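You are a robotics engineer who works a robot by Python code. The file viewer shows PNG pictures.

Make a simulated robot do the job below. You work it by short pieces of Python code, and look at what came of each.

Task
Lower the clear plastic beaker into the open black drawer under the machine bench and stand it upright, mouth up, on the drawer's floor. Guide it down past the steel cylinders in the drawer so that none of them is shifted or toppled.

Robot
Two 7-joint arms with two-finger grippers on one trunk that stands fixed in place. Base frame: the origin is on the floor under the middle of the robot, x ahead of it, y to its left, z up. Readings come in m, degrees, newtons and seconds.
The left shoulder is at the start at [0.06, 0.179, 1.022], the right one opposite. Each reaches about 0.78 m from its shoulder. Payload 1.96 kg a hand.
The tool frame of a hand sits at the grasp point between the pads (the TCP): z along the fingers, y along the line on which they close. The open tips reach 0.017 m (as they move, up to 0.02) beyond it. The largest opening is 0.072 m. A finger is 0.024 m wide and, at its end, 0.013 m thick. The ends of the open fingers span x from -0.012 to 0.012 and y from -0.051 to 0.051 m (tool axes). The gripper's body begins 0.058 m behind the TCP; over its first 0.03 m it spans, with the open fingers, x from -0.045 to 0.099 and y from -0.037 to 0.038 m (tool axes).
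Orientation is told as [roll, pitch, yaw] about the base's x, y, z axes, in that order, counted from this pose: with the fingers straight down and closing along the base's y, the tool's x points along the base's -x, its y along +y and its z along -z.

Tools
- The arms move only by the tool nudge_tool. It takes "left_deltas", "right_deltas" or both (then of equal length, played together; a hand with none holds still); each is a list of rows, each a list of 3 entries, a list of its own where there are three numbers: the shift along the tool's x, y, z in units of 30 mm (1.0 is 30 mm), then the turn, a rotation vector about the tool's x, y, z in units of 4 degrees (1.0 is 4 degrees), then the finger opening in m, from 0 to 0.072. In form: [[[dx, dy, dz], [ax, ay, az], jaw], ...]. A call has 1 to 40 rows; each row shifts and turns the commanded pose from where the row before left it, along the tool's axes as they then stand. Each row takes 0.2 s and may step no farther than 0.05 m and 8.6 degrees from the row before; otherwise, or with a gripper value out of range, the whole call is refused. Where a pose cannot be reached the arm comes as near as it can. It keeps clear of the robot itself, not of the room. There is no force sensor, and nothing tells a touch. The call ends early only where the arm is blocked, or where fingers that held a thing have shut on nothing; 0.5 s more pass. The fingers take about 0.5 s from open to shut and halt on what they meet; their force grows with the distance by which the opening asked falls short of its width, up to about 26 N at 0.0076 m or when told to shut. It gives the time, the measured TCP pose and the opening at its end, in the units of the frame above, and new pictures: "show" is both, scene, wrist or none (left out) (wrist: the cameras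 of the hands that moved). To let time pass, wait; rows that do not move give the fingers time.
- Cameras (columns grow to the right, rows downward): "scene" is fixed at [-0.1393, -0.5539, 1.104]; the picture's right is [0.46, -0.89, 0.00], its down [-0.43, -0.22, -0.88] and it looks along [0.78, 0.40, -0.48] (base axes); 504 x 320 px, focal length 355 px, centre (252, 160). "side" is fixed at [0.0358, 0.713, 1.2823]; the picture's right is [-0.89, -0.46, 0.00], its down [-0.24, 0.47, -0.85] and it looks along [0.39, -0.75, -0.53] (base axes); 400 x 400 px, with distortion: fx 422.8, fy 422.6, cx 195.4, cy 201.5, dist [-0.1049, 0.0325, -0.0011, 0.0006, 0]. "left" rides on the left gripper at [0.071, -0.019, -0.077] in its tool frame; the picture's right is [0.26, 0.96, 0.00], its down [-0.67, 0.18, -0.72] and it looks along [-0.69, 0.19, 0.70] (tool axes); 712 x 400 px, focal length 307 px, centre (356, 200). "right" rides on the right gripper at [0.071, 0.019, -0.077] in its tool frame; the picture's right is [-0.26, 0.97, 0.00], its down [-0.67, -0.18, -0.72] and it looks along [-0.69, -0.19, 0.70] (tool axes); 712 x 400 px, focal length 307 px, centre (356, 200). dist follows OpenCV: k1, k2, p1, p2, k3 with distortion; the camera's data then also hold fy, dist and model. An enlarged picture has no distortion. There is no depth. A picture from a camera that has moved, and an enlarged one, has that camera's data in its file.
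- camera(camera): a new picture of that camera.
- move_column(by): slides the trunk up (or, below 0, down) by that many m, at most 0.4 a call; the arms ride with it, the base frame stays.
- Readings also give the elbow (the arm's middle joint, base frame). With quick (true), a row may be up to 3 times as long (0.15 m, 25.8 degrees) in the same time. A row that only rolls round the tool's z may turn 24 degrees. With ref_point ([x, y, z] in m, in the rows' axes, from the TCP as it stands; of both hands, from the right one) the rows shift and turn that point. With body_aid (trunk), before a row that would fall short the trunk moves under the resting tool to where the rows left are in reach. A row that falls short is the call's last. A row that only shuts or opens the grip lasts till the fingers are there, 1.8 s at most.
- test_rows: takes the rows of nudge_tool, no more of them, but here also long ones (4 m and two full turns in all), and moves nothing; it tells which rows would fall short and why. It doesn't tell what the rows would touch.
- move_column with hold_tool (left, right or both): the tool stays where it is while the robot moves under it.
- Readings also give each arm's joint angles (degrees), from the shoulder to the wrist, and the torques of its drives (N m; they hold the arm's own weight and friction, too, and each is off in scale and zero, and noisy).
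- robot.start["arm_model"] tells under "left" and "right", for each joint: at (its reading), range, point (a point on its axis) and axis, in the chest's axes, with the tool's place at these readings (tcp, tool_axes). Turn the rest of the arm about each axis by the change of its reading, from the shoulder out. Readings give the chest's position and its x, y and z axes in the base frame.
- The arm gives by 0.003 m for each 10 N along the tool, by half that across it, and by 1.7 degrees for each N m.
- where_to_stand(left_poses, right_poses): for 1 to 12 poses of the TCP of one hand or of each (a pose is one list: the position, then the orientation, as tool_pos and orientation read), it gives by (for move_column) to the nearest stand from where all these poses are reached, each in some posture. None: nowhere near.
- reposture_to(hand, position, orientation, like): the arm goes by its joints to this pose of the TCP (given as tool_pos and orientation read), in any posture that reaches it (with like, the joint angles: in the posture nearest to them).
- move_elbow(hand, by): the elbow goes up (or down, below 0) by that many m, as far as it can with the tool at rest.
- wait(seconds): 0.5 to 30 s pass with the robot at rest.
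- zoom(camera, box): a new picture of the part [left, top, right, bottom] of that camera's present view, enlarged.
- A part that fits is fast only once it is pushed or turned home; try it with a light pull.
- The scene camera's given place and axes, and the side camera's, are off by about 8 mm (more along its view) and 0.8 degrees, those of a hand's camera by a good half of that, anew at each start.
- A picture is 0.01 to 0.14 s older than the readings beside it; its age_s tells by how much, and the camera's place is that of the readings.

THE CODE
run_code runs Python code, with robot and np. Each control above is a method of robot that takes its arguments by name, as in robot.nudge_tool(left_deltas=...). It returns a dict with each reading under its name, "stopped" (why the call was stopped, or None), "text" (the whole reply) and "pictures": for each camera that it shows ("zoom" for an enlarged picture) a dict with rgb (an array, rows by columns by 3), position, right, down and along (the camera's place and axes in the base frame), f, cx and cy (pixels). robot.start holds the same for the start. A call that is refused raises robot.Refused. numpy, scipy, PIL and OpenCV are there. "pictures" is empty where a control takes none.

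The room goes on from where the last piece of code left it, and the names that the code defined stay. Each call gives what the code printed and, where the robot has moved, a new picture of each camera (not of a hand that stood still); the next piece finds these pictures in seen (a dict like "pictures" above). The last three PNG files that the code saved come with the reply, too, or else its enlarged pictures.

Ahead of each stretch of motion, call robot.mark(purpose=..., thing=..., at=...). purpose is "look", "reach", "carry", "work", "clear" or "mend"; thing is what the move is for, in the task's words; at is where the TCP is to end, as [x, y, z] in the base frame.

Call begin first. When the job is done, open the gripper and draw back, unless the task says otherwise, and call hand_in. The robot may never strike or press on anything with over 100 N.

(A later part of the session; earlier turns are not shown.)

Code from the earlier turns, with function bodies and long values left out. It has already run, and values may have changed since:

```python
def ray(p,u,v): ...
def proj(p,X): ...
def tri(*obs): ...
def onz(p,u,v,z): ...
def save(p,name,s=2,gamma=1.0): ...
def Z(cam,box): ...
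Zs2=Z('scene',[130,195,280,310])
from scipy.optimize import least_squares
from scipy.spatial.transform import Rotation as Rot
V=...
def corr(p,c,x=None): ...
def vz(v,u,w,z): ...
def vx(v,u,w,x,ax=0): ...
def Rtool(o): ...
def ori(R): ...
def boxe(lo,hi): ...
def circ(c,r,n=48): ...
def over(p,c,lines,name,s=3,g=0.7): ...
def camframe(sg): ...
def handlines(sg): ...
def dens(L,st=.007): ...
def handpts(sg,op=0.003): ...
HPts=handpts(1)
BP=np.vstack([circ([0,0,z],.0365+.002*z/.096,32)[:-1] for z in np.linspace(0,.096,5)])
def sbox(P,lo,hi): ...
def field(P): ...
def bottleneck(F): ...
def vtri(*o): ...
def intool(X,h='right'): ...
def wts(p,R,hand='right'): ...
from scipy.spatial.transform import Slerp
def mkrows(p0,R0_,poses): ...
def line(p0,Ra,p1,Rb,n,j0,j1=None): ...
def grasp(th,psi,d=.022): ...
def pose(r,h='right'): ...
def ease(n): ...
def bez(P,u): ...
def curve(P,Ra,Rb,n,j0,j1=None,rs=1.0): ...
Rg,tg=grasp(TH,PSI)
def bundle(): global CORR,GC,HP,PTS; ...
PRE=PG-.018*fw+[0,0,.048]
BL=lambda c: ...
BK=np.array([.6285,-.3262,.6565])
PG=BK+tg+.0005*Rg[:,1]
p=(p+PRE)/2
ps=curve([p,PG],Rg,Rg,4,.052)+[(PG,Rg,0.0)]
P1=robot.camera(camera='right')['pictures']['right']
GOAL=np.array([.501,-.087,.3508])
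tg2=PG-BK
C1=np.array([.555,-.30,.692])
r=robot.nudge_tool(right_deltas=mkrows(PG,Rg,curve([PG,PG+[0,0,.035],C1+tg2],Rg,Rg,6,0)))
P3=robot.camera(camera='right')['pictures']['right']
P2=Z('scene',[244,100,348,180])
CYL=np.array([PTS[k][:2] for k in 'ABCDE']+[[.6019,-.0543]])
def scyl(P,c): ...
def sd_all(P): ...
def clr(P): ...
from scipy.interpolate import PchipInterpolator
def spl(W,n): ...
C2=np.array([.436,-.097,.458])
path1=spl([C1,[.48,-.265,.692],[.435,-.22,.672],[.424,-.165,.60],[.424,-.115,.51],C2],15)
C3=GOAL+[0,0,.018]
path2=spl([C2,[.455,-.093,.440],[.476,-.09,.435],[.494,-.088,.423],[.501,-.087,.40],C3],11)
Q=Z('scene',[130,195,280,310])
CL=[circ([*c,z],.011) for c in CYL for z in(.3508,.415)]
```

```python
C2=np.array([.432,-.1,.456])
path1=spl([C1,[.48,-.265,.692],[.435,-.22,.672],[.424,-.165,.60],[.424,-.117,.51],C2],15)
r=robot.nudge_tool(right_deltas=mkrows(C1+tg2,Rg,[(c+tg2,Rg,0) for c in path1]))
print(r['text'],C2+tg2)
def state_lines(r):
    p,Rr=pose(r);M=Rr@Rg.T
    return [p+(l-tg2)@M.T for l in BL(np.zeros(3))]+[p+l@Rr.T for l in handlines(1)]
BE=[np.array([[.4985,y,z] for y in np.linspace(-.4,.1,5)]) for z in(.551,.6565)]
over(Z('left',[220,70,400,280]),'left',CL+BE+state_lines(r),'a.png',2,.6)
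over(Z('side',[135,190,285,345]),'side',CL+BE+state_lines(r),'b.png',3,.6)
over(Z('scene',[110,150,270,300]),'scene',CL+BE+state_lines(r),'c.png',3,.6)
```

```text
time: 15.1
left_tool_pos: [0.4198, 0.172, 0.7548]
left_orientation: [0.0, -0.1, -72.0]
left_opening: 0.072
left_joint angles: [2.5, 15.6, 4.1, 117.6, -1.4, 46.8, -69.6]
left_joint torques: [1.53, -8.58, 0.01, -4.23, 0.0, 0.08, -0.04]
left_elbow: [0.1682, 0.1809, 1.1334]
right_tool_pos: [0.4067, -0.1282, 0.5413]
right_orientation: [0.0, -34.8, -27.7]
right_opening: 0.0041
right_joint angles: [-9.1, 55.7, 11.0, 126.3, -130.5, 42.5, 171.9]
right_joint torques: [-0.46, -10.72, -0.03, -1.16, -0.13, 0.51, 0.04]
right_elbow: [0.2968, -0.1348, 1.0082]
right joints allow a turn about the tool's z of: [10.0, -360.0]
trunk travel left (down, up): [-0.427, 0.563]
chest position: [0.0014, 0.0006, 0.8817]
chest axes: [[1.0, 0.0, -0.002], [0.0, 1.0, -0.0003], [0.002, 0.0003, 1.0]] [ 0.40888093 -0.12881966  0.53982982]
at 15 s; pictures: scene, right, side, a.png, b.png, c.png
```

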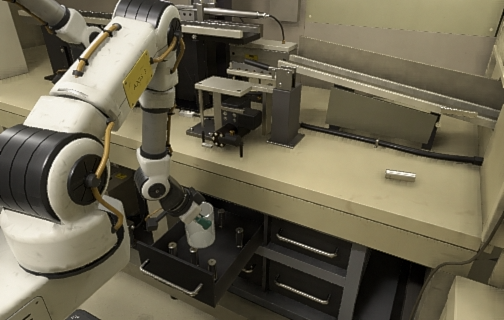

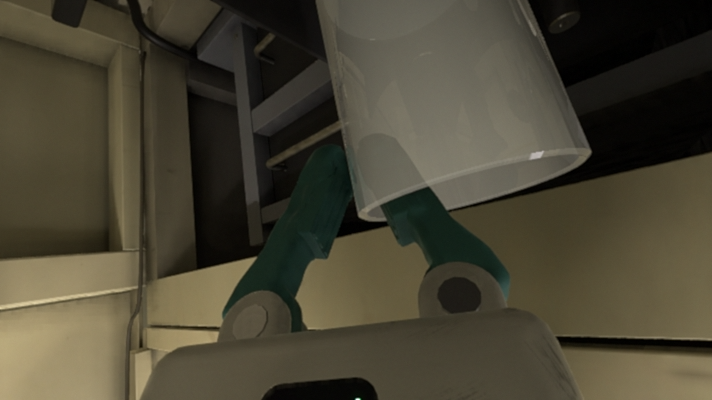

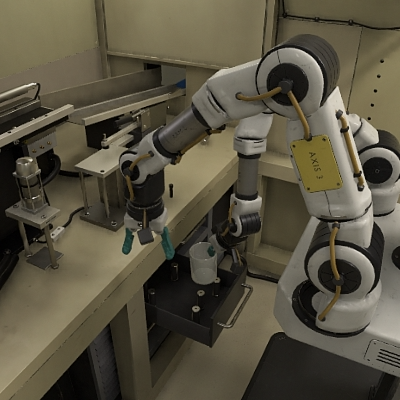

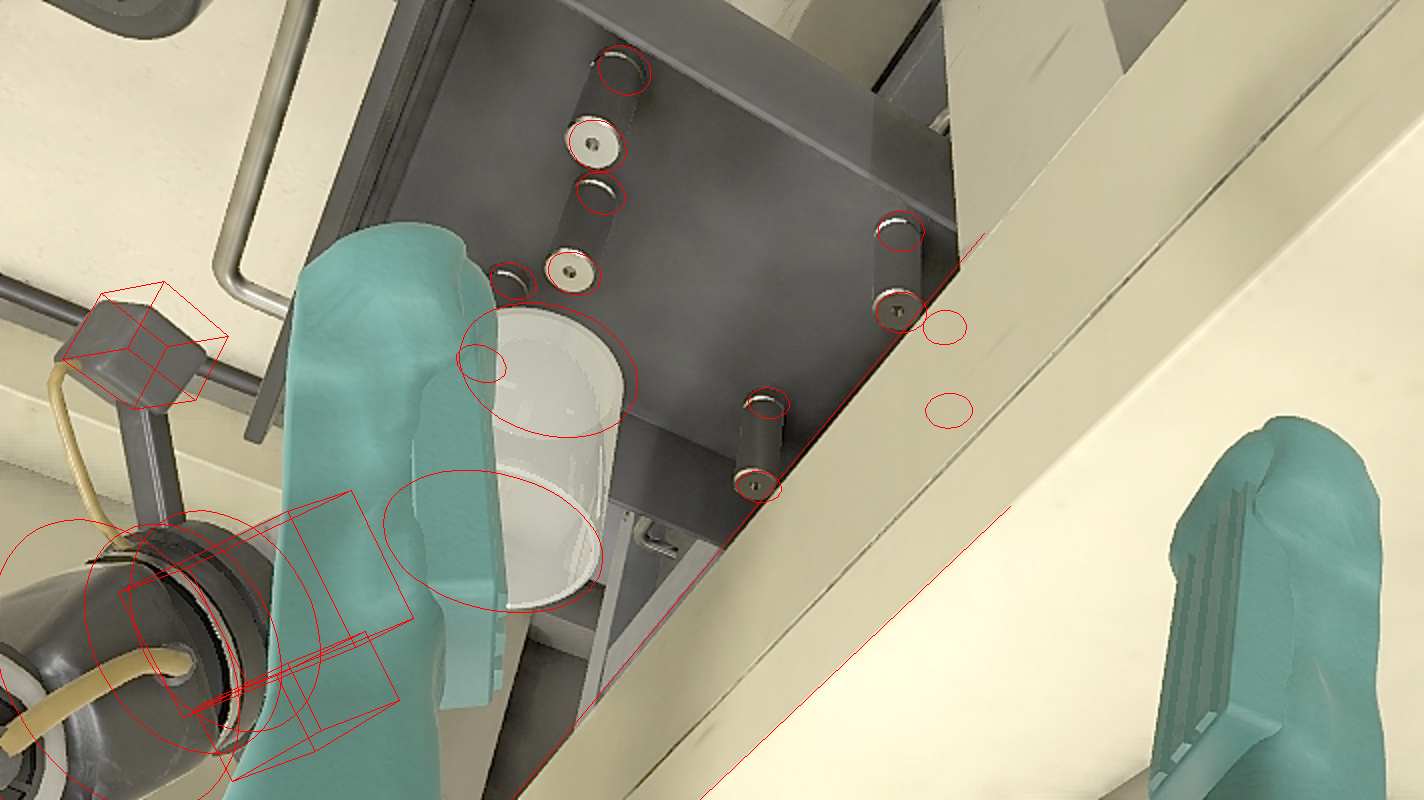

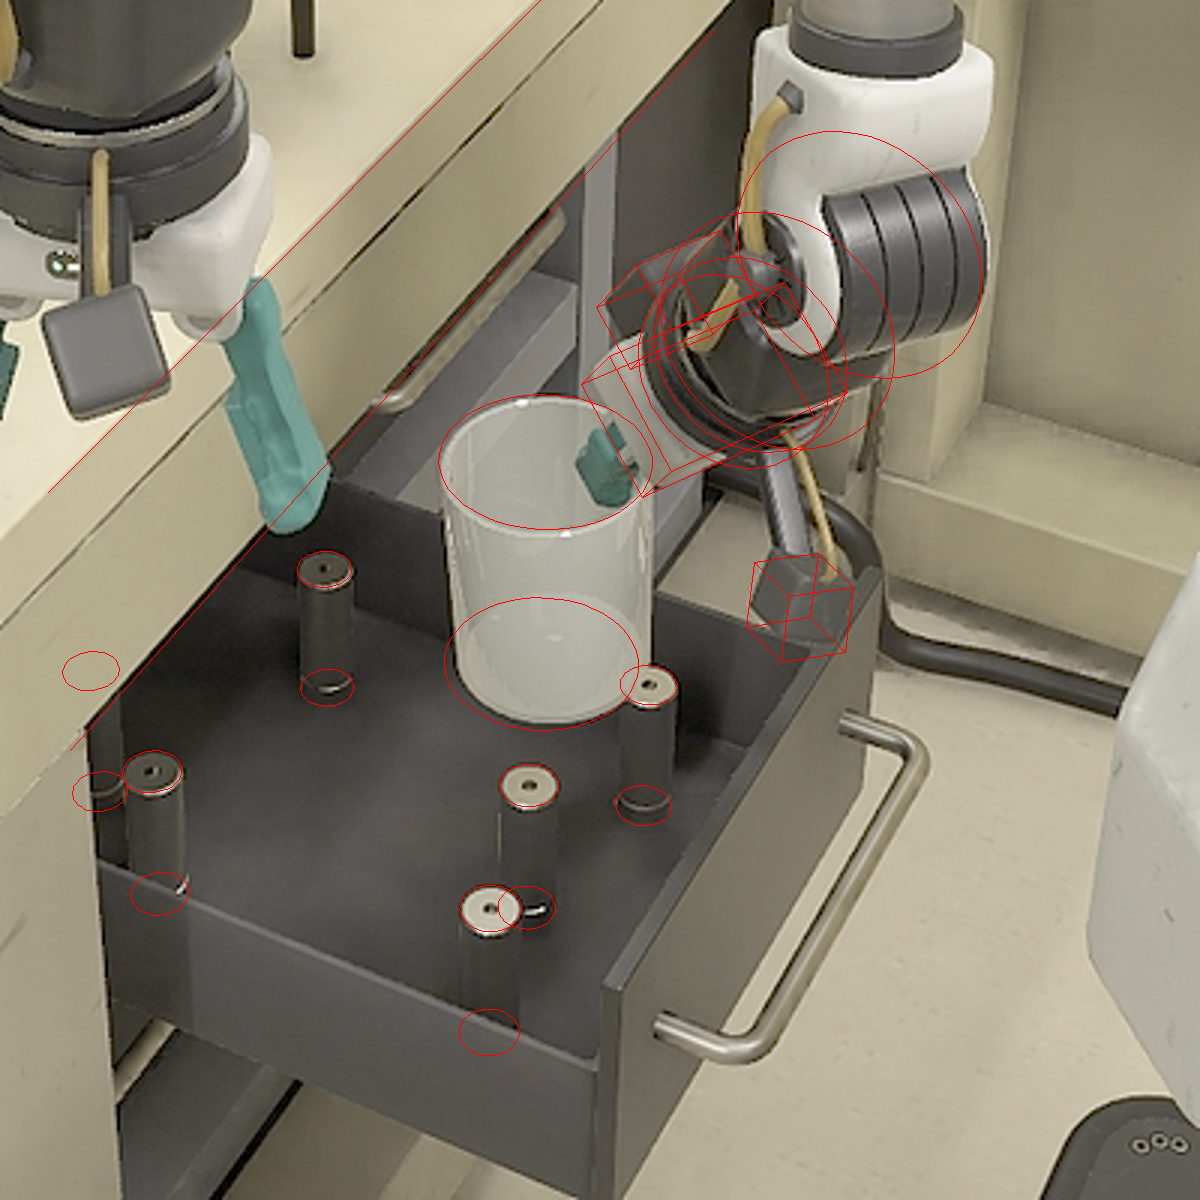

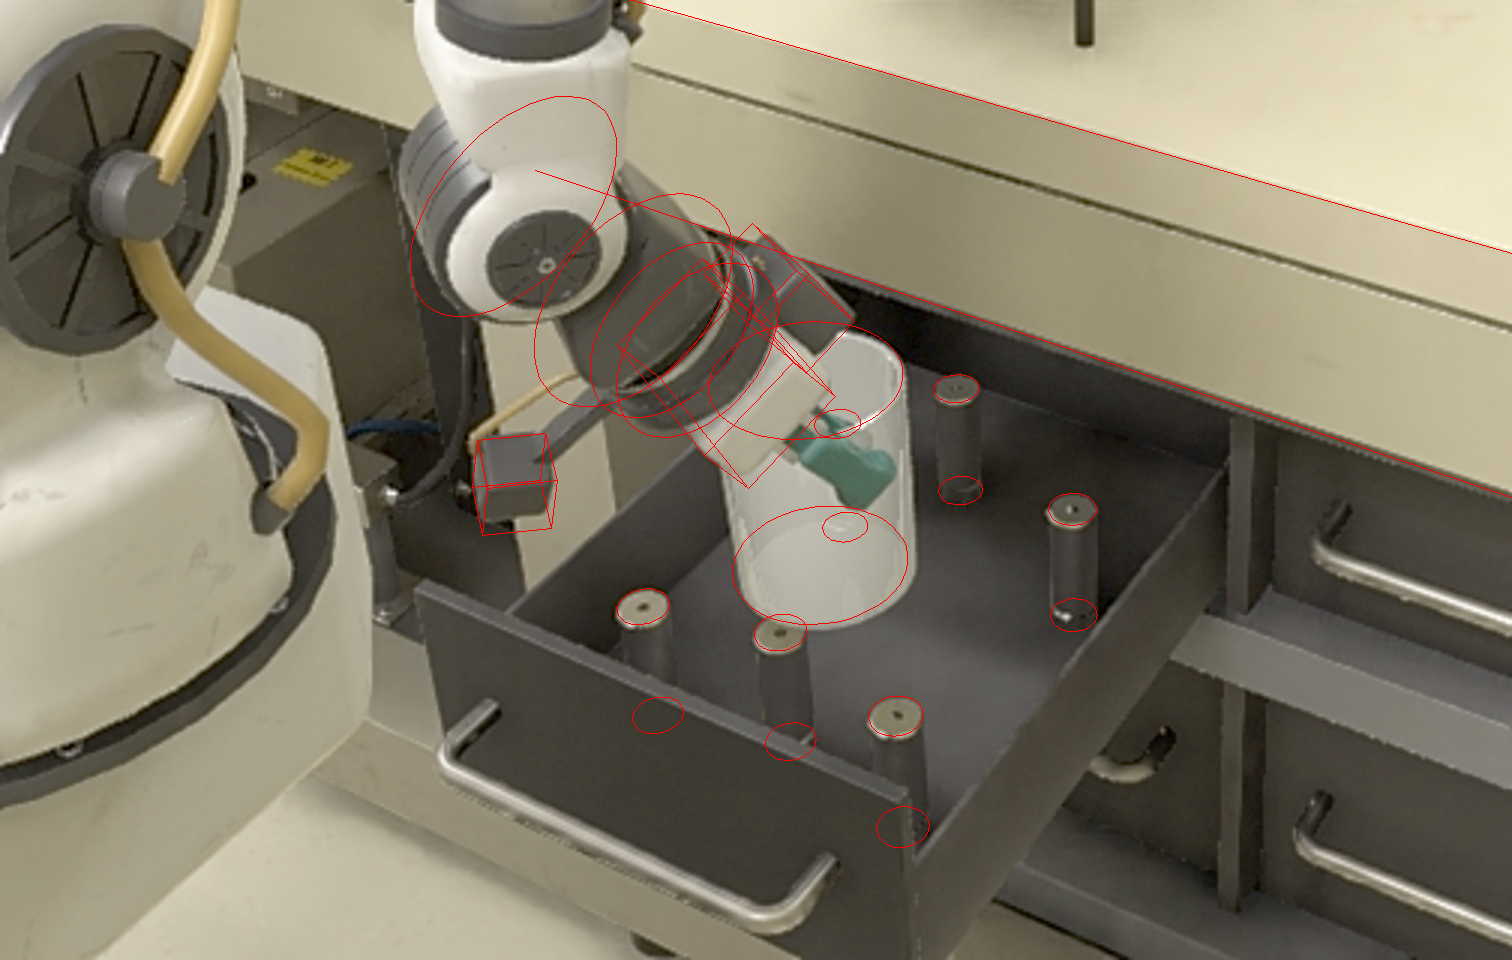

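```python
AM=robot.start['arm_model']['right']
def fk(q,r):
    p=np.array(AM['tcp']);R=np.array(AM['tool_axes']).T;el=np.array(AM['point'][3])
    for i in range(6,-1,-1):
        M=Rot.from_rotvec(np.array(AM['axis'][i])/np.linalg.norm(AM['axis'][i])*np.radians(q[i]-AM['at'][i])).as_matrix();o=np.array(AM['point'][i])
        p=o+M@(p-o);R=M@R
        if i<3: el=o+M@(el-o)
    A=np.array(r['chest axes']).T;c=np.array(r['chest position'])
    return c+A@p,A@R,c+A@el
q0=np.array(r['right_joint angles']);f=fk(q0,r);print(f[0],ori(f[1]),f[2])
lim=np.array(AM['range'])
def ik(p,R,q,bound=True):
    def e(x):
        a,b,_=fk(x,r);return np.r_[(a-p)*1000,np.degrees(Rot.from_matrix(b.T@R).as_rotvec())*3,(x-q)*.01]
    s=least_squares(e,np.clip(q,lim[:,0]+.01,lim[:,1]-.01),bounds=lim.T if bound else (-np.inf,np.inf));return s.x
for psi in(-28,-22,-34):
    q=q0;Rx,tx=grasp(35,psi)
    for c in (C2,[.47,-.09,.435],[.492,-.09,.41],GOAL):
        q=ik(np.array(c)+tx,Rx,q,False);print(psi,q.round(1),fk(q,r)[2].round(3))
T1=Z('side',[170,230,236,296]);T2=Z('right',[300,0,620,240]);T3=Z('scene',[160,197,244,253])
save(T1,'a.png',3,1);save(T2,'b.png',2,.8);save(T3,'c.png',3,1)
```

```text
[ 0.40563236 -0.12768592  0.54184656] [  0.03774881 -34.880639   -27.71250073] [ 0.2982567  -0.13206327  1.0060712 ]
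-28 [  -9.    56.2   10.8  125.5 -130.4   42.3  171.7] [ 0.299 -0.132  1.004]
-28 [ -10.3   61.8    9.4  114.6 -126.3   38.6  166. ] [ 0.309 -0.126  0.98 ]
-28 [ -10.5   67.7    8.3  106.4 -125.4   36.7  163.6] [ 0.318 -0.124  0.953]
-28 [ -11.4   80.3    7.6   93.8 -126.6   36.4  163.9] [ 0.326 -0.119  0.894]
-22 [  -7.2   56.    10.1  126.6 -138.5   42.   171.8] [ 0.3   -0.14   1.005]
-22 [  -8.9   61.4    8.7  115.8 -134.6   37.7  167. ] [ 0.31  -0.132  0.981]
-22 [  -9.2   67.4    7.5  107.6 -134.    35.5  165.1] [ 0.318 -0.13   0.954]
-22 [  -9.9   80.     7.    95.  -135.1   35.4  165.3] [ 0.327 -0.126  0.895]
-34 [ -10.1   56.6   11.8  124.1 -122.3   43.1  171.1] [ 0.299 -0.127  1.002]
-34 [ -11.    62.3   10.8  113.1 -118.1   40.1  164.6] [ 0.309 -0.122  0.977]
-34 [ -11.    68.2    9.7  104.9 -117.2   38.4  161.7] [ 0.318 -0.121  0.95 ]
-34 [ -12.1   80.8    8.8   92.2 -118.4   37.9  161.9] [ 0.325 -0.115  0.892]
at 15 s; pictures: a.png, b.png, c.png
```

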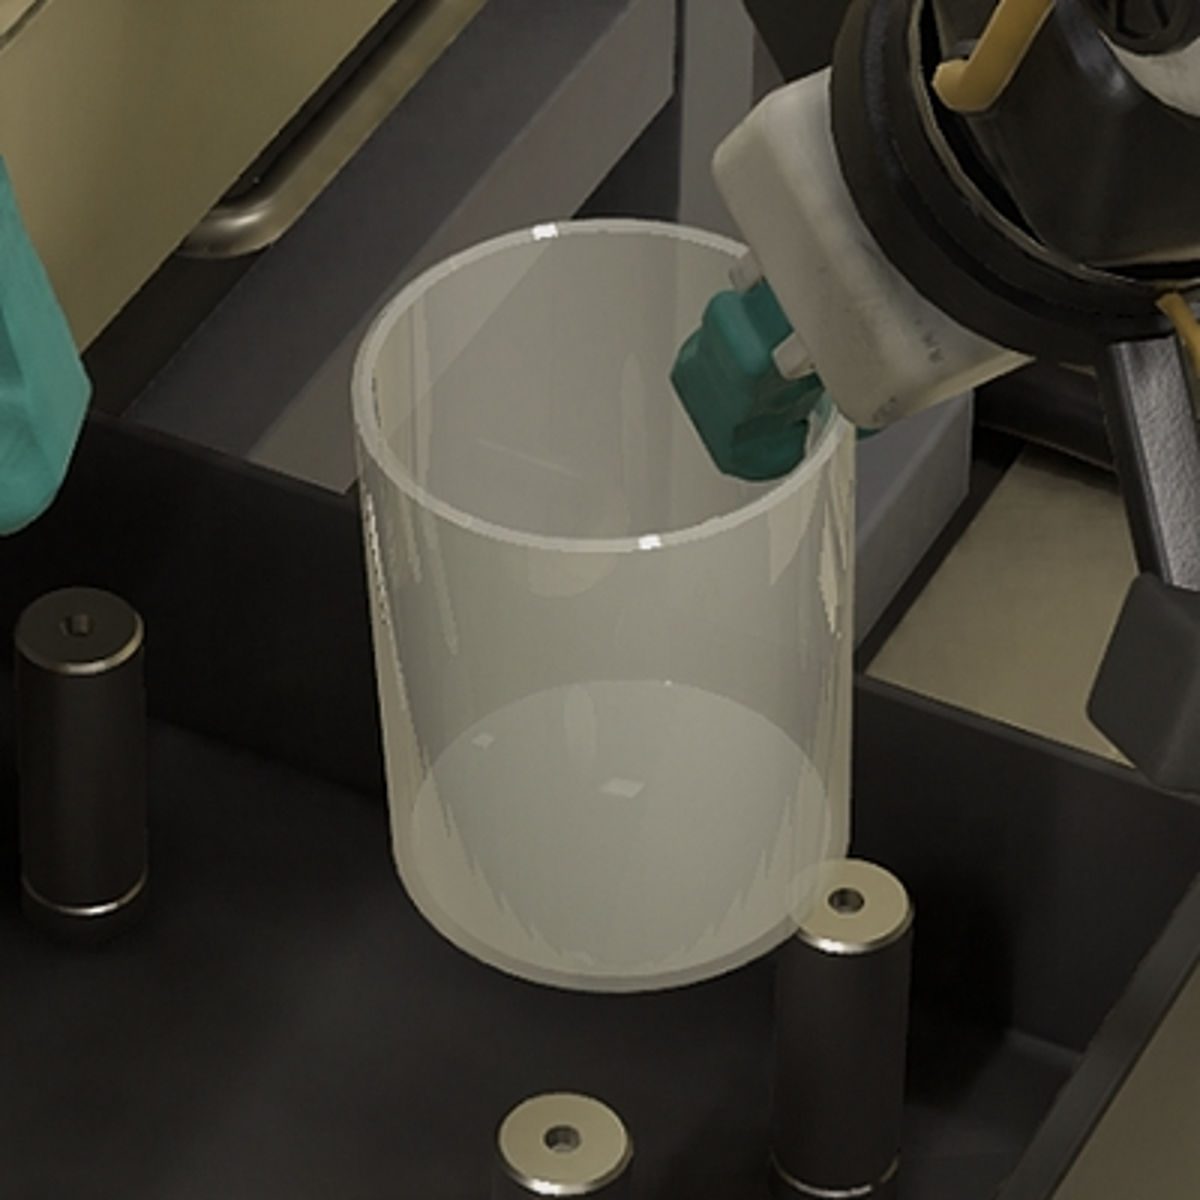

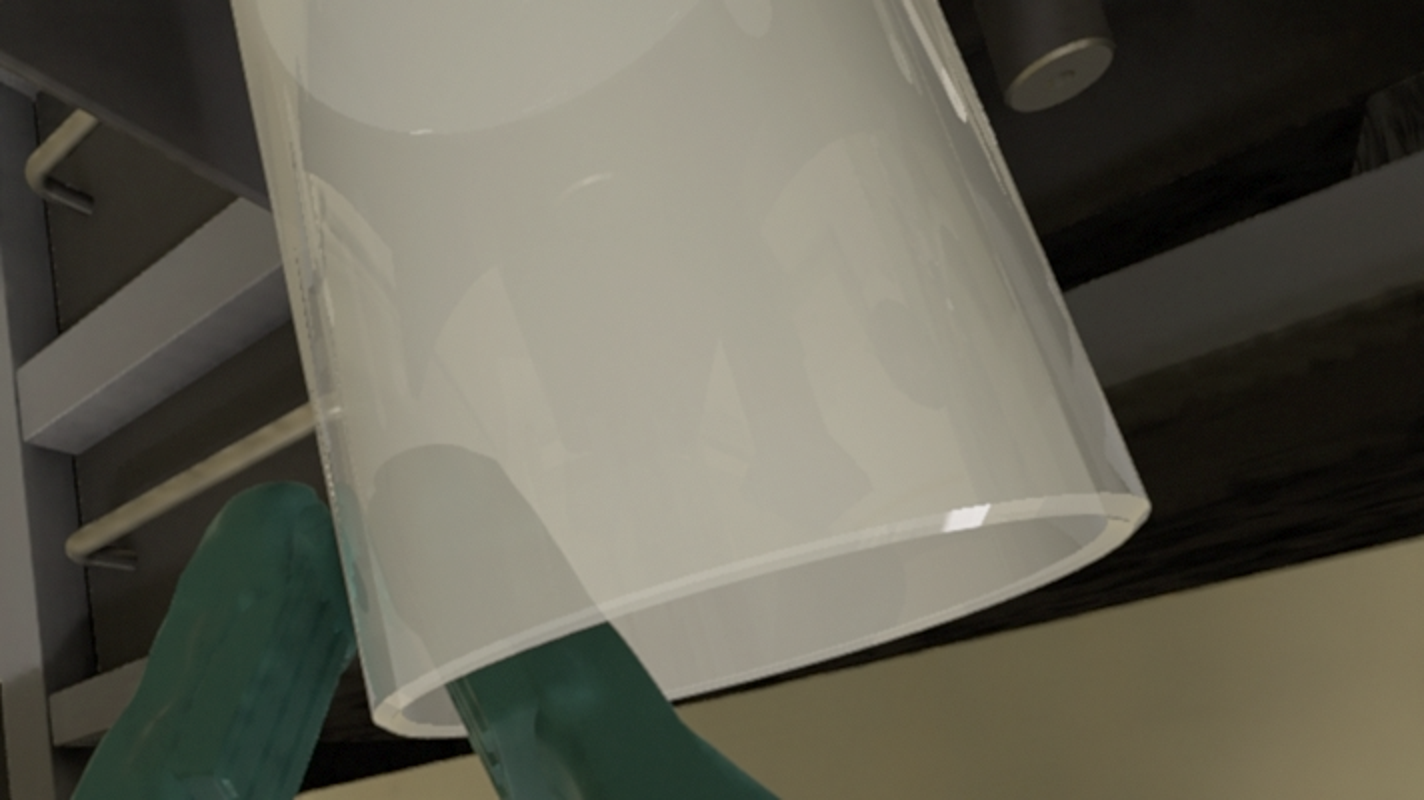

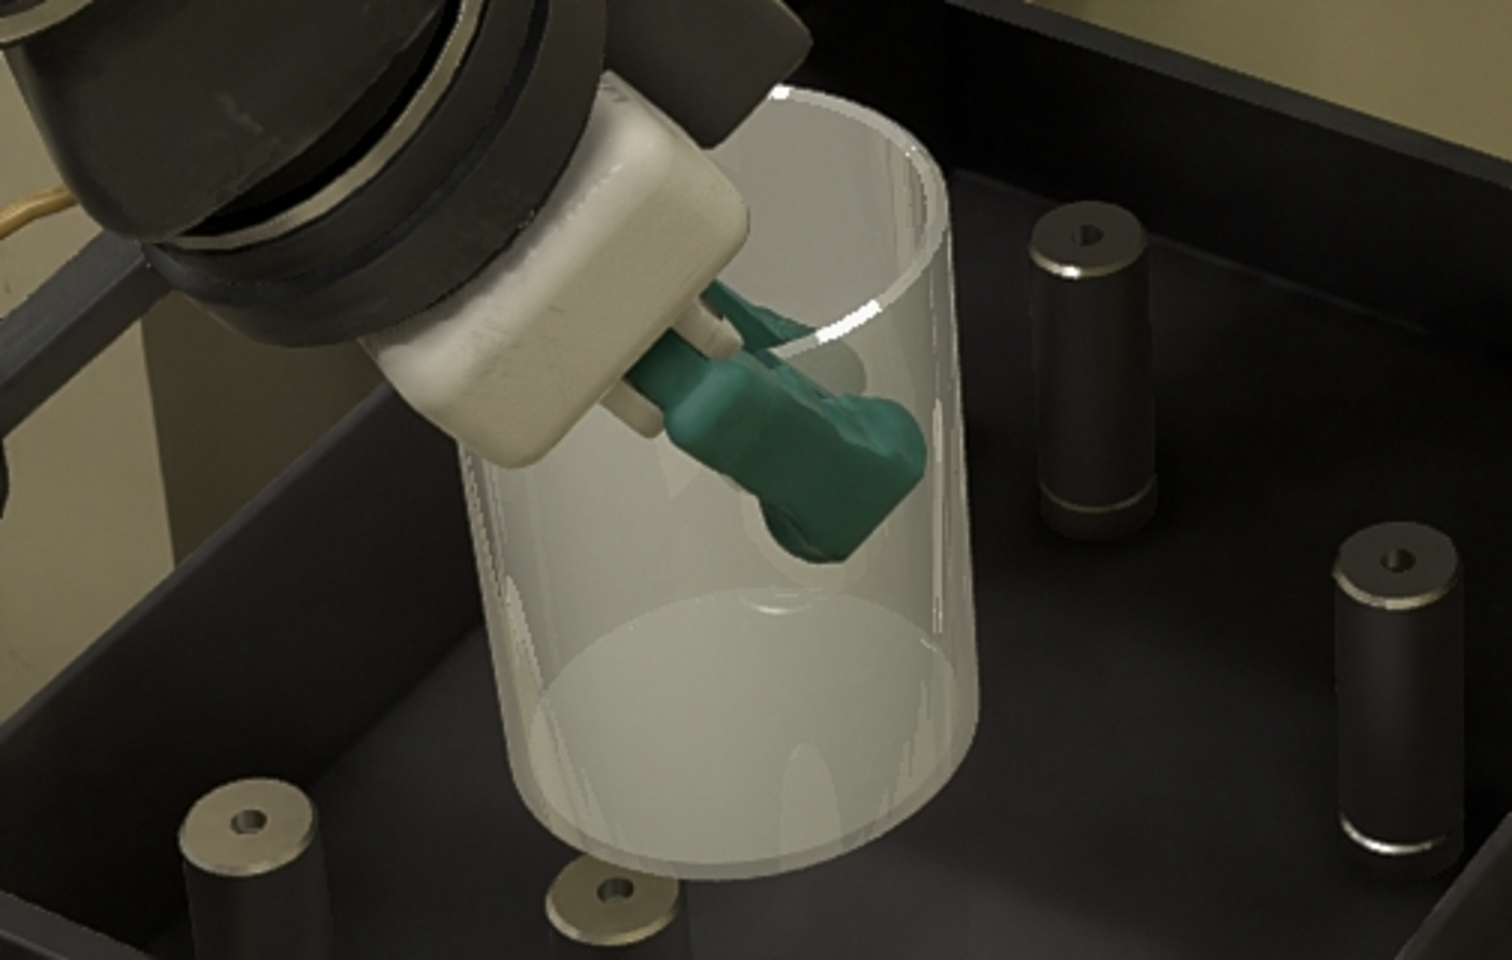

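```python
def dpoly(L,pts):
    a=L[:-1];b=L[1:]-a;o=[]
    for p in pts:
        t=np.clip(((p-a)*b).sum(1)/(b*b).sum(1),0,1);d=p-a-b*t[:,None];i=np.argmin((d*d).sum(1))
        o.append((b[i,0]*d[i,1]-b[i,1]*d[i,0])/np.linalg.norm(b[i]))
    return np.array(o)
def fitb(E,c0,dims=None):
    def e(x):
        M=Rot.from_rotvec([x[3],x[4],0]).as_matrix();rt,rb,h=x[5:8];out=[]
        for p,c,s,k,pts in E:
            L=x[:3]+(circ([0,0,h],rt,120) if k=='t' else circ([0,0,0],rb,120))@M.T
            q=corr(p,c);out+=list(dpoly(proj(q,L),np.array(pts)/s)/q['f']*np.linalg.norm(x[:3]-q['position'])*1000)
        return np.r_[out,(x[5:8]-[.038,.0355,.095])*300]
    s=least_squares(e,np.r_[c0,0,0,.038,.0355,.095],x_scale=.001);return s.x,s.fun
E=[(T1,'side',3,'t',[(352,395),(400,291),(500,234),(600,218),(700,228),(400,491),(500,540),(600,552),(700,539),(800,488)]),
(T1,'side',3,'b',[(420,914),(500,972),(610,993),(700,981),(780,945)]),
(T3,'scene',3,'t',[(790,86),(860,102),(920,143),(948,205),(900,292),(820,345)]),
(T3,'scene',3,'b',[(530,811),(600,861),(720,880),(820,864),(900,826),(960,768)])]
x,f=fitb(E,C2);print(x.round(4),np.degrees(x[3:5]),np.abs(f).max())
E2=E+[(T2,'right',2,'t',[(372,719),(430,737),(700,696),(900,637),(1050,582),(1152,507),(1080,492),(900,514),(700,567),(500,641)])]
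x2,f=fitb(E2,C2);print(x2.round(4),np.degrees(x2[3:5]),np.abs(f).max())
V.update({'T1':(T1,'side',3),'T3':(T3,'scene',3),'T2':(T2,'right',2)})
print('F',vtri(('T3',1088,235),('T2',1065,75)))
# floor from the cylinders' foot outlines
for p,c,cy,pts in((T3,'scene',CYL[3],[(1400,878)]),(T3,'scene',CYL[5],[(1095,540)]),(T1,'side',CYL[3],[(85,937)])):
    print(least_squares(lambda z:dpoly(proj(corr(p,c),circ([*cy,z[0]],.0105)),np.array(pts)/3),[.352],x_scale=.001).x)
```

```text
[ 0.4274 -0.105   0.4574 -0.0554  0.023   0.038   0.0358  0.0929] [-3.17359258  1.3168754 ] 0.6192462864016396
[ 0.4276 -0.1049  0.4574 -0.0608  0.0169  0.0383  0.0357  0.0935] [-3.48493057  0.9700184 ] 1.1711909594195646
F (array([ 0.6058, -0.052 ,  0.4119]), [0.0002, 0.0002])
[0.35224287]
[0.35207371]
[0.35339254]
at 15 s; pictures: none, as the robot has not moved
```

```python
xb=(x+x2)/2
p,Rr=pose(r)
Mb=Rot.from_rotvec([xb[3],xb[4],0]).as_matrix()
cT=Rr.T@(xb[:3]-p);MT=Rr.T@Mb      # beaker in tool frame
Rn=Rot.from_euler('z',-3,degrees=True).as_matrix()@Mb.T@Rr
print(ori(Rn),Rn@cT)
GOAL=np.array([.499,-.091,.352]);C3=GOAL+[0,0,.014]
n=12
path2=spl([xb[:3],[.452,-.102,.439],[.472,-.099,.436],[.488,-.096,.422],[.494,-.094,.398],C3],n)
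sl=Slerp([0,1],Rot.from_matrix([Rr,Rn]))
ps=[]
for c,e in zip(path2,ease(n)):
    Rk=sl(min(1,e*2.5)).as_matrix();pk=c-Rk@cT;ps.append((pk,Rk,0))
    print(c.round(3),'beaker',clr(c+BP@(Rk@MT).T),'hand',clr(pk+HPts@Rk.T))
pe=GOAL-Rn@cT;print('end',clr(pe+HPts@Rn.T))
print(robot.test_rows(right_deltas=mkrows(p,Rr,ps+[(pe,Rn,0)]))['text'])
q=q0
for pk,Rk,_ in ps[::3]: q=ik(pk,Rk,q,False);print(q.round(1))
```

```text
[  4.20738682 -34.19225253 -33.08361673] [ 0.02393146  0.02684816 -0.0819864 ]
[ 0.431 -0.105  0.453] beaker [('bench', 0.027), ('B', 0.036)] hand [('bench', 0.067), ('front', 0.08)]
[ 0.438 -0.104  0.447] beaker [('bench', 0.023), ('B', 0.03)] hand [('bench', 0.064), ('front', 0.079)]
[ 0.447 -0.103  0.441] beaker [('bench', 0.019), ('B', 0.025)] hand [('bench', 0.06), ('front', 0.072)]
[ 0.458 -0.101  0.438] beaker [('bench', 0.017), ('B', 0.023)] hand [('bench', 0.052), ('front', 0.069)]
[ 0.472 -0.099  0.436] beaker [('bench', 0.019), ('B', 0.022)] hand [('bench', 0.04), ('front', 0.069)]
[ 0.484 -0.097  0.428] beaker [('B', 0.02), ('bench', 0.027)] hand [('bench', 0.028), ('front', 0.065)]
[ 0.49  -0.095  0.416] beaker [('B', 0.021), ('D', 0.034)] hand [('bench', 0.022), ('front', 0.055)]
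[ 0.493 -0.094  0.403] beaker [('B', 0.024), ('D', 0.033)] hand [('bench', 0.018), ('front', 0.043)]
[ 0.495 -0.093  0.39 ] beaker [('B', 0.025), ('D', 0.031)] hand [('bench', 0.017), ('front', 0.034)]
[ 0.497 -0.092  0.38 ] beaker [('B', 0.027), ('D', 0.031)] hand [('bench', 0.021), ('front', 0.029)]
[ 0.498 -0.092  0.371] beaker [('B', 0.028), ('D', 0.03)] hand [('bench', 0.024), ('front', 0.026)]
[ 0.499 -0.091  0.366] beaker [('B', 0.028), ('D', 0.03)] hand [('bench', 0.026), ('front', 0.026)]
end [('front', 0.026), ('bench', 0.033)]
every row is in reach
[  -8.8   56.9   10.8  124.8 -130.9   42.1  172. ]
[  -7.7   60.9   10.4  118.1 -131.2   39.9  172.1]
[  -8.1   66.5    9.5  108.5 -129.    36.7  169.2]
[  -8.8   74.3    9.   100.7 -129.9   36.7  169.4]
at 15 s; pictures: scene, side
```

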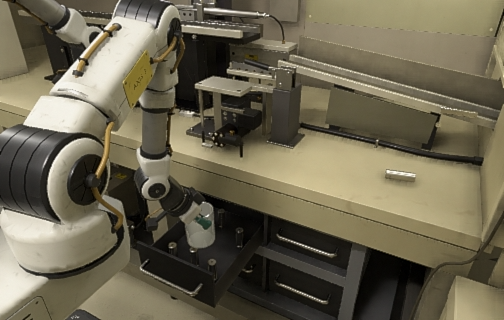

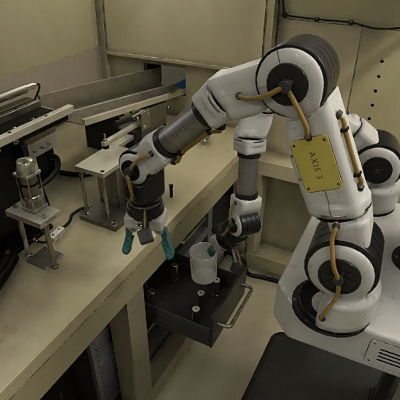

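```python
ps=[]
for c,e in zip(path2,ease(n)):
    Rk=sl(min(1,e*1.5)).as_matrix();pk=c-Rk@cT;ps.append((pk,Rk,0))
    assert clr(c+BP@(Rk@MT).T)[0][1]>=.016 and clr(pk+HPts@Rk.T)[0][1]>=.016
robot.mark(purpose='carry',thing='clear plastic beaker',at=[float(v) for v in pe])
r=robot.nudge_tool(right_deltas=mkrows(p,Rr,ps))
print(r['text'],ps[-1][0],ori(Rn))
T1=Z('side',[147,250,213,316]);T2=Z('right',[300,0,620,240]);T3=Z('scene',[166,205,250,261])
over(T1,'side',CL+BL(C3),'a.png',3,.8);over(T3,'scene',CL+BL(C3),'b.png',3,.8)
T4=Z('left',[240,90,390,230]);over(T4,'left',CL+BL(C3),'c.png',2,.7)
```

```text
time: 18.0
left_tool_pos: [0.4197, 0.1719, 0.7546]
left_orientation: [0.0, -0.1, -72.0]
left_opening: 0.072
left_joint angles: [2.5, 15.5, 4.1, 117.6, -1.4, 46.9, -69.7]
left_joint torques: [1.5, -9.03, 0.31, -4.43, 0.0, 0.12, -0.05]
left_elbow: [0.1637, 0.1809, 1.1346]
right_tool_pos: [0.4754, -0.1176, 0.4486]
right_orientation: [4.1, -34.2, -33.3]
right_opening: 0.0041
right_joint angles: [-4.4, 77.9, 13.5, 98.0, -130.3, 39.9, 164.9]
right_joint torques: [-0.55, -12.54, 0.55, -1.91, -0.21, 0.59, 0.02]
right_elbow: [0.3271, -0.1511, 0.9069]
right joints allow a turn about the tool's z of: [20.0, -360.0]
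trunk travel left (down, up): [-0.427, 0.563]
chest position: [0.0027, 0.0006, 0.8823]
chest axes: [[1.0, 0.0, -0.0021], [0.0, 1.0, -0.0001], [0.0021, 0.0001, 1.0]] [ 0.47506854 -0.11784816  0.4479864 ] [  4.20738682 -34.19225253 -33.08361673]
at 18 s; pictures: scene, right, side, a.png, b.png, c.png
```

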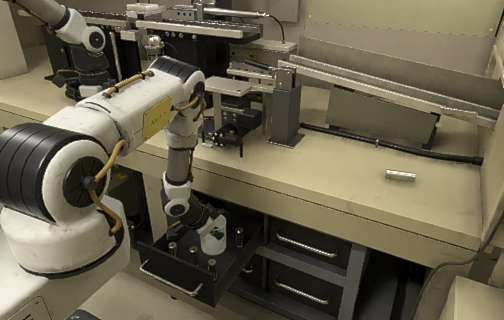

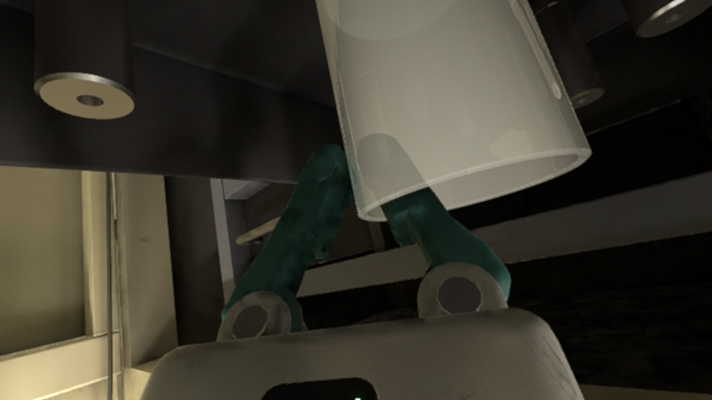

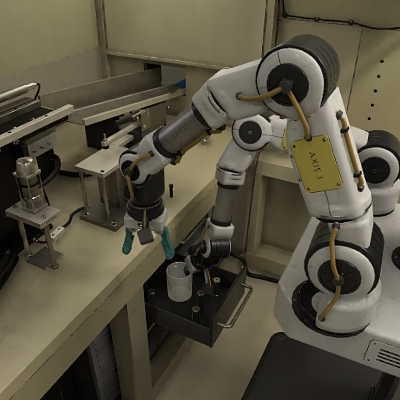

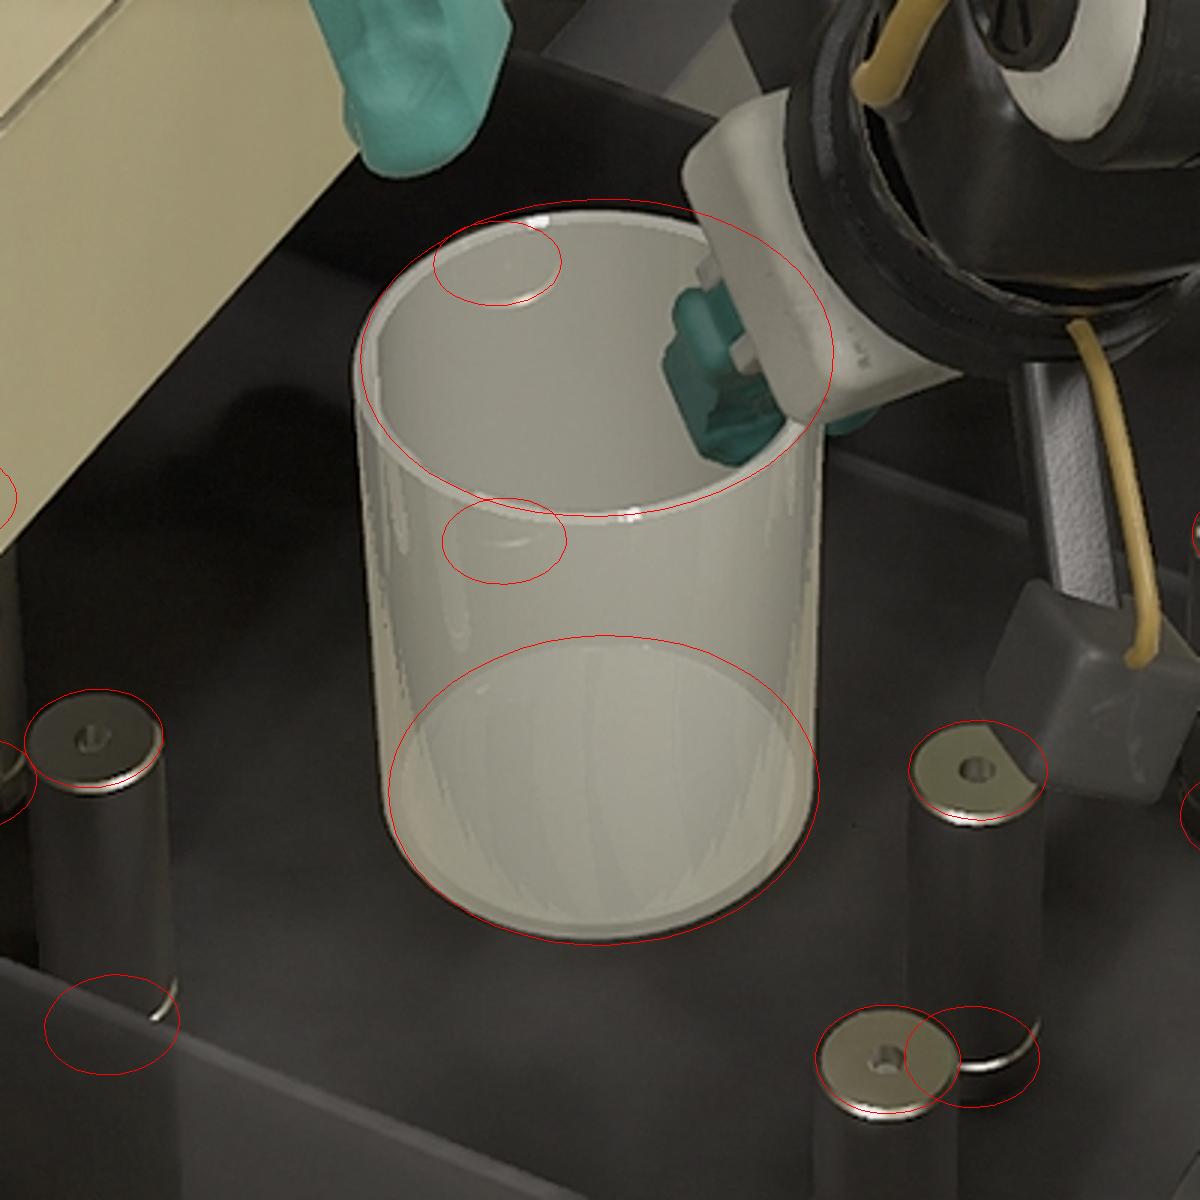

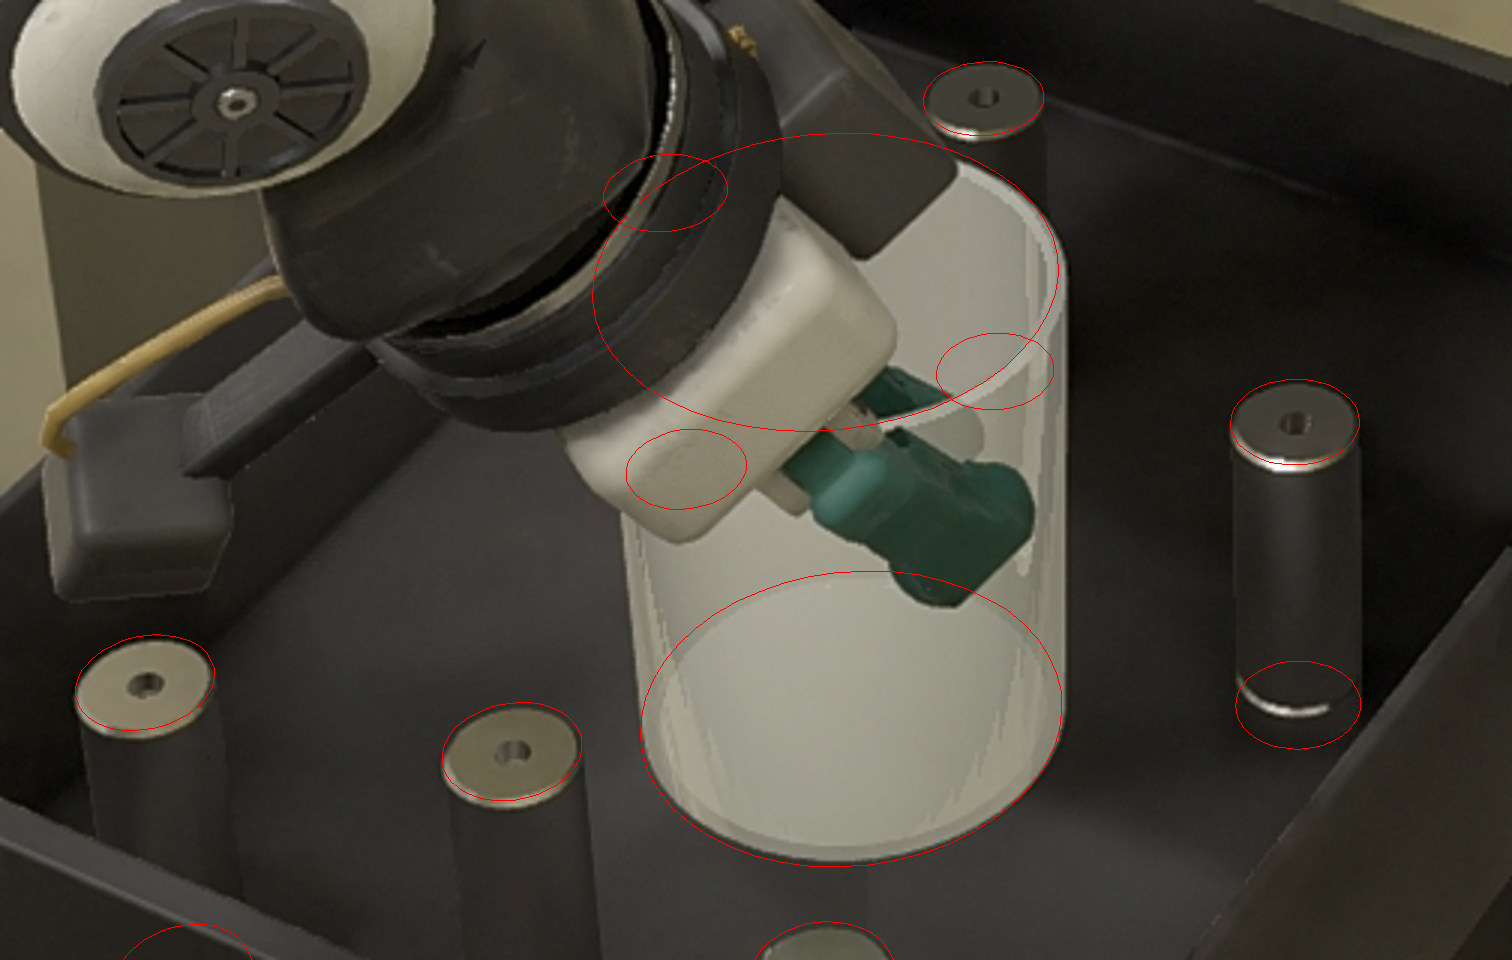

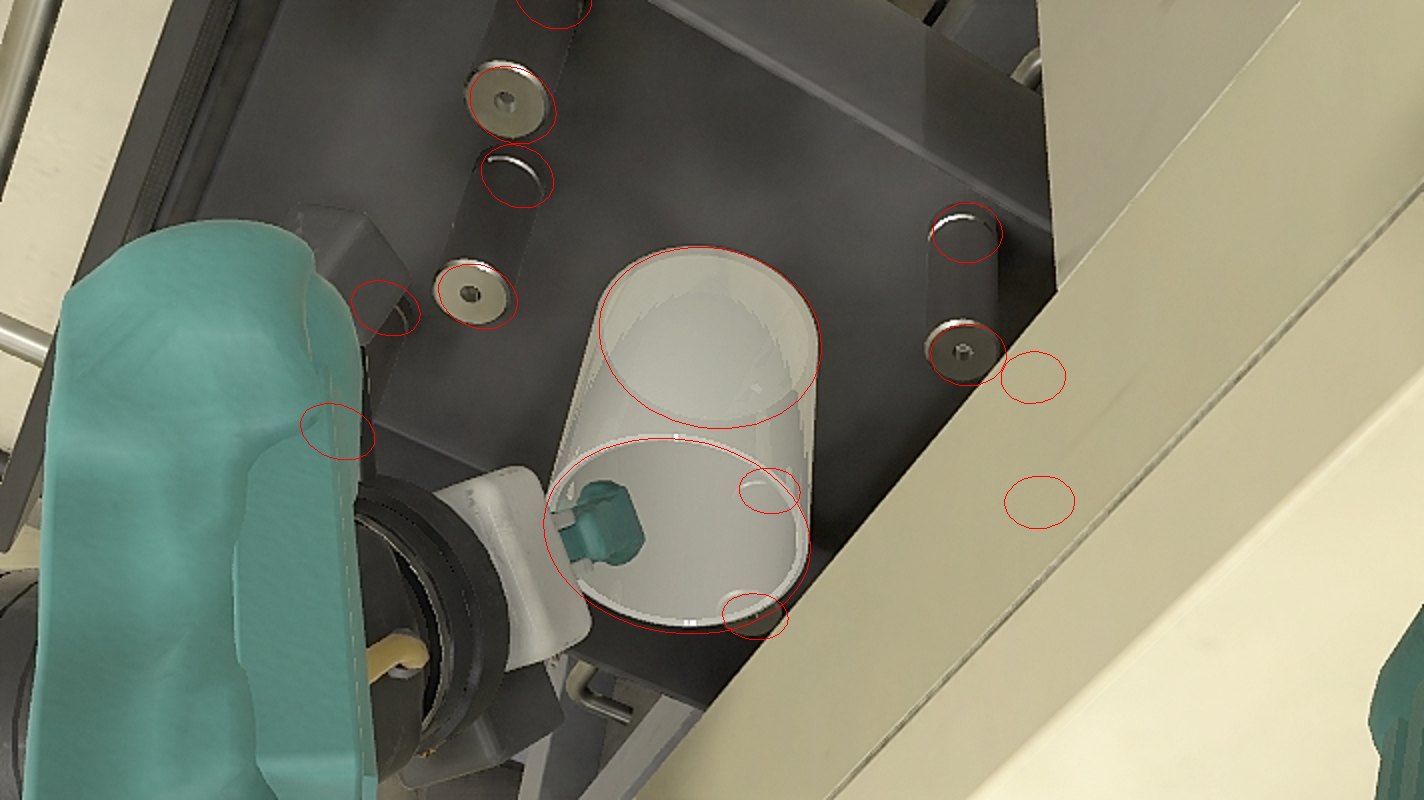

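```python
p,Rr=pose(r);rprev=r
r=robot.nudge_tool(right_deltas=mkrows(p,Rr,[(p-[0,0,d],Rr,0) for d in(.007,.0125,.016)]))
print(r['text'])
T1=Z('side',[147,250,213,316]);T2b=Z('right',[300,0,620,240]);T3=Z('scene',[166,205,250,261])
over(T1,'side',BL(GOAL),'a.png',3,.7);over(T3,'scene',BL(GOAL),'b.png',3,.7)
save(np.dstack([T2['rgb'][...,1],T2b['rgb'][...,1],T2b['rgb'][...,1]]),'c.png',2,.8)
```

```text
time: 18.9
left_tool_pos: [0.4193, 0.1706, 0.7561]
left_orientation: [0.0, -0.1, -72.0]
left_opening: 0.072
left_joint angles: [2.5, 15.5, 4.1, 117.6, -1.4, 46.9, -69.7]
left_joint torques: [1.5, -8.13, 0.32, -4.55, 0.02, -0.06, -0.06]
left_elbow: [0.1637, 0.1809, 1.1346]
right_tool_pos: [0.4756, -0.1176, 0.4357]
right_orientation: [4.2, -34.5, -33.4]
right_opening: 0.0041
right_joint angles: [-4.7, 80.8, 13.4, 95.3, -131.0, 40.4, 165.3]
right_joint torques: [-1.46, -9.2, 0.47, -1.54, 0.05, -0.21, -0.04]
right_elbow: [0.3323, -0.1459, 0.8929]
right joints allow a turn about the tool's z of: [20.0, -360.0]
trunk travel left (down, up): [-0.427, 0.563]
chest position: [0.0008, 0.0007, 0.8817]
chest axes: [[1.0, 0.0, -0.0011], [0.0, 1.0, -0.0004], [0.0011, 0.0004, 1.0]]
at 19 s; pictures: scene, right, side, a.png, b.png, c.png
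```

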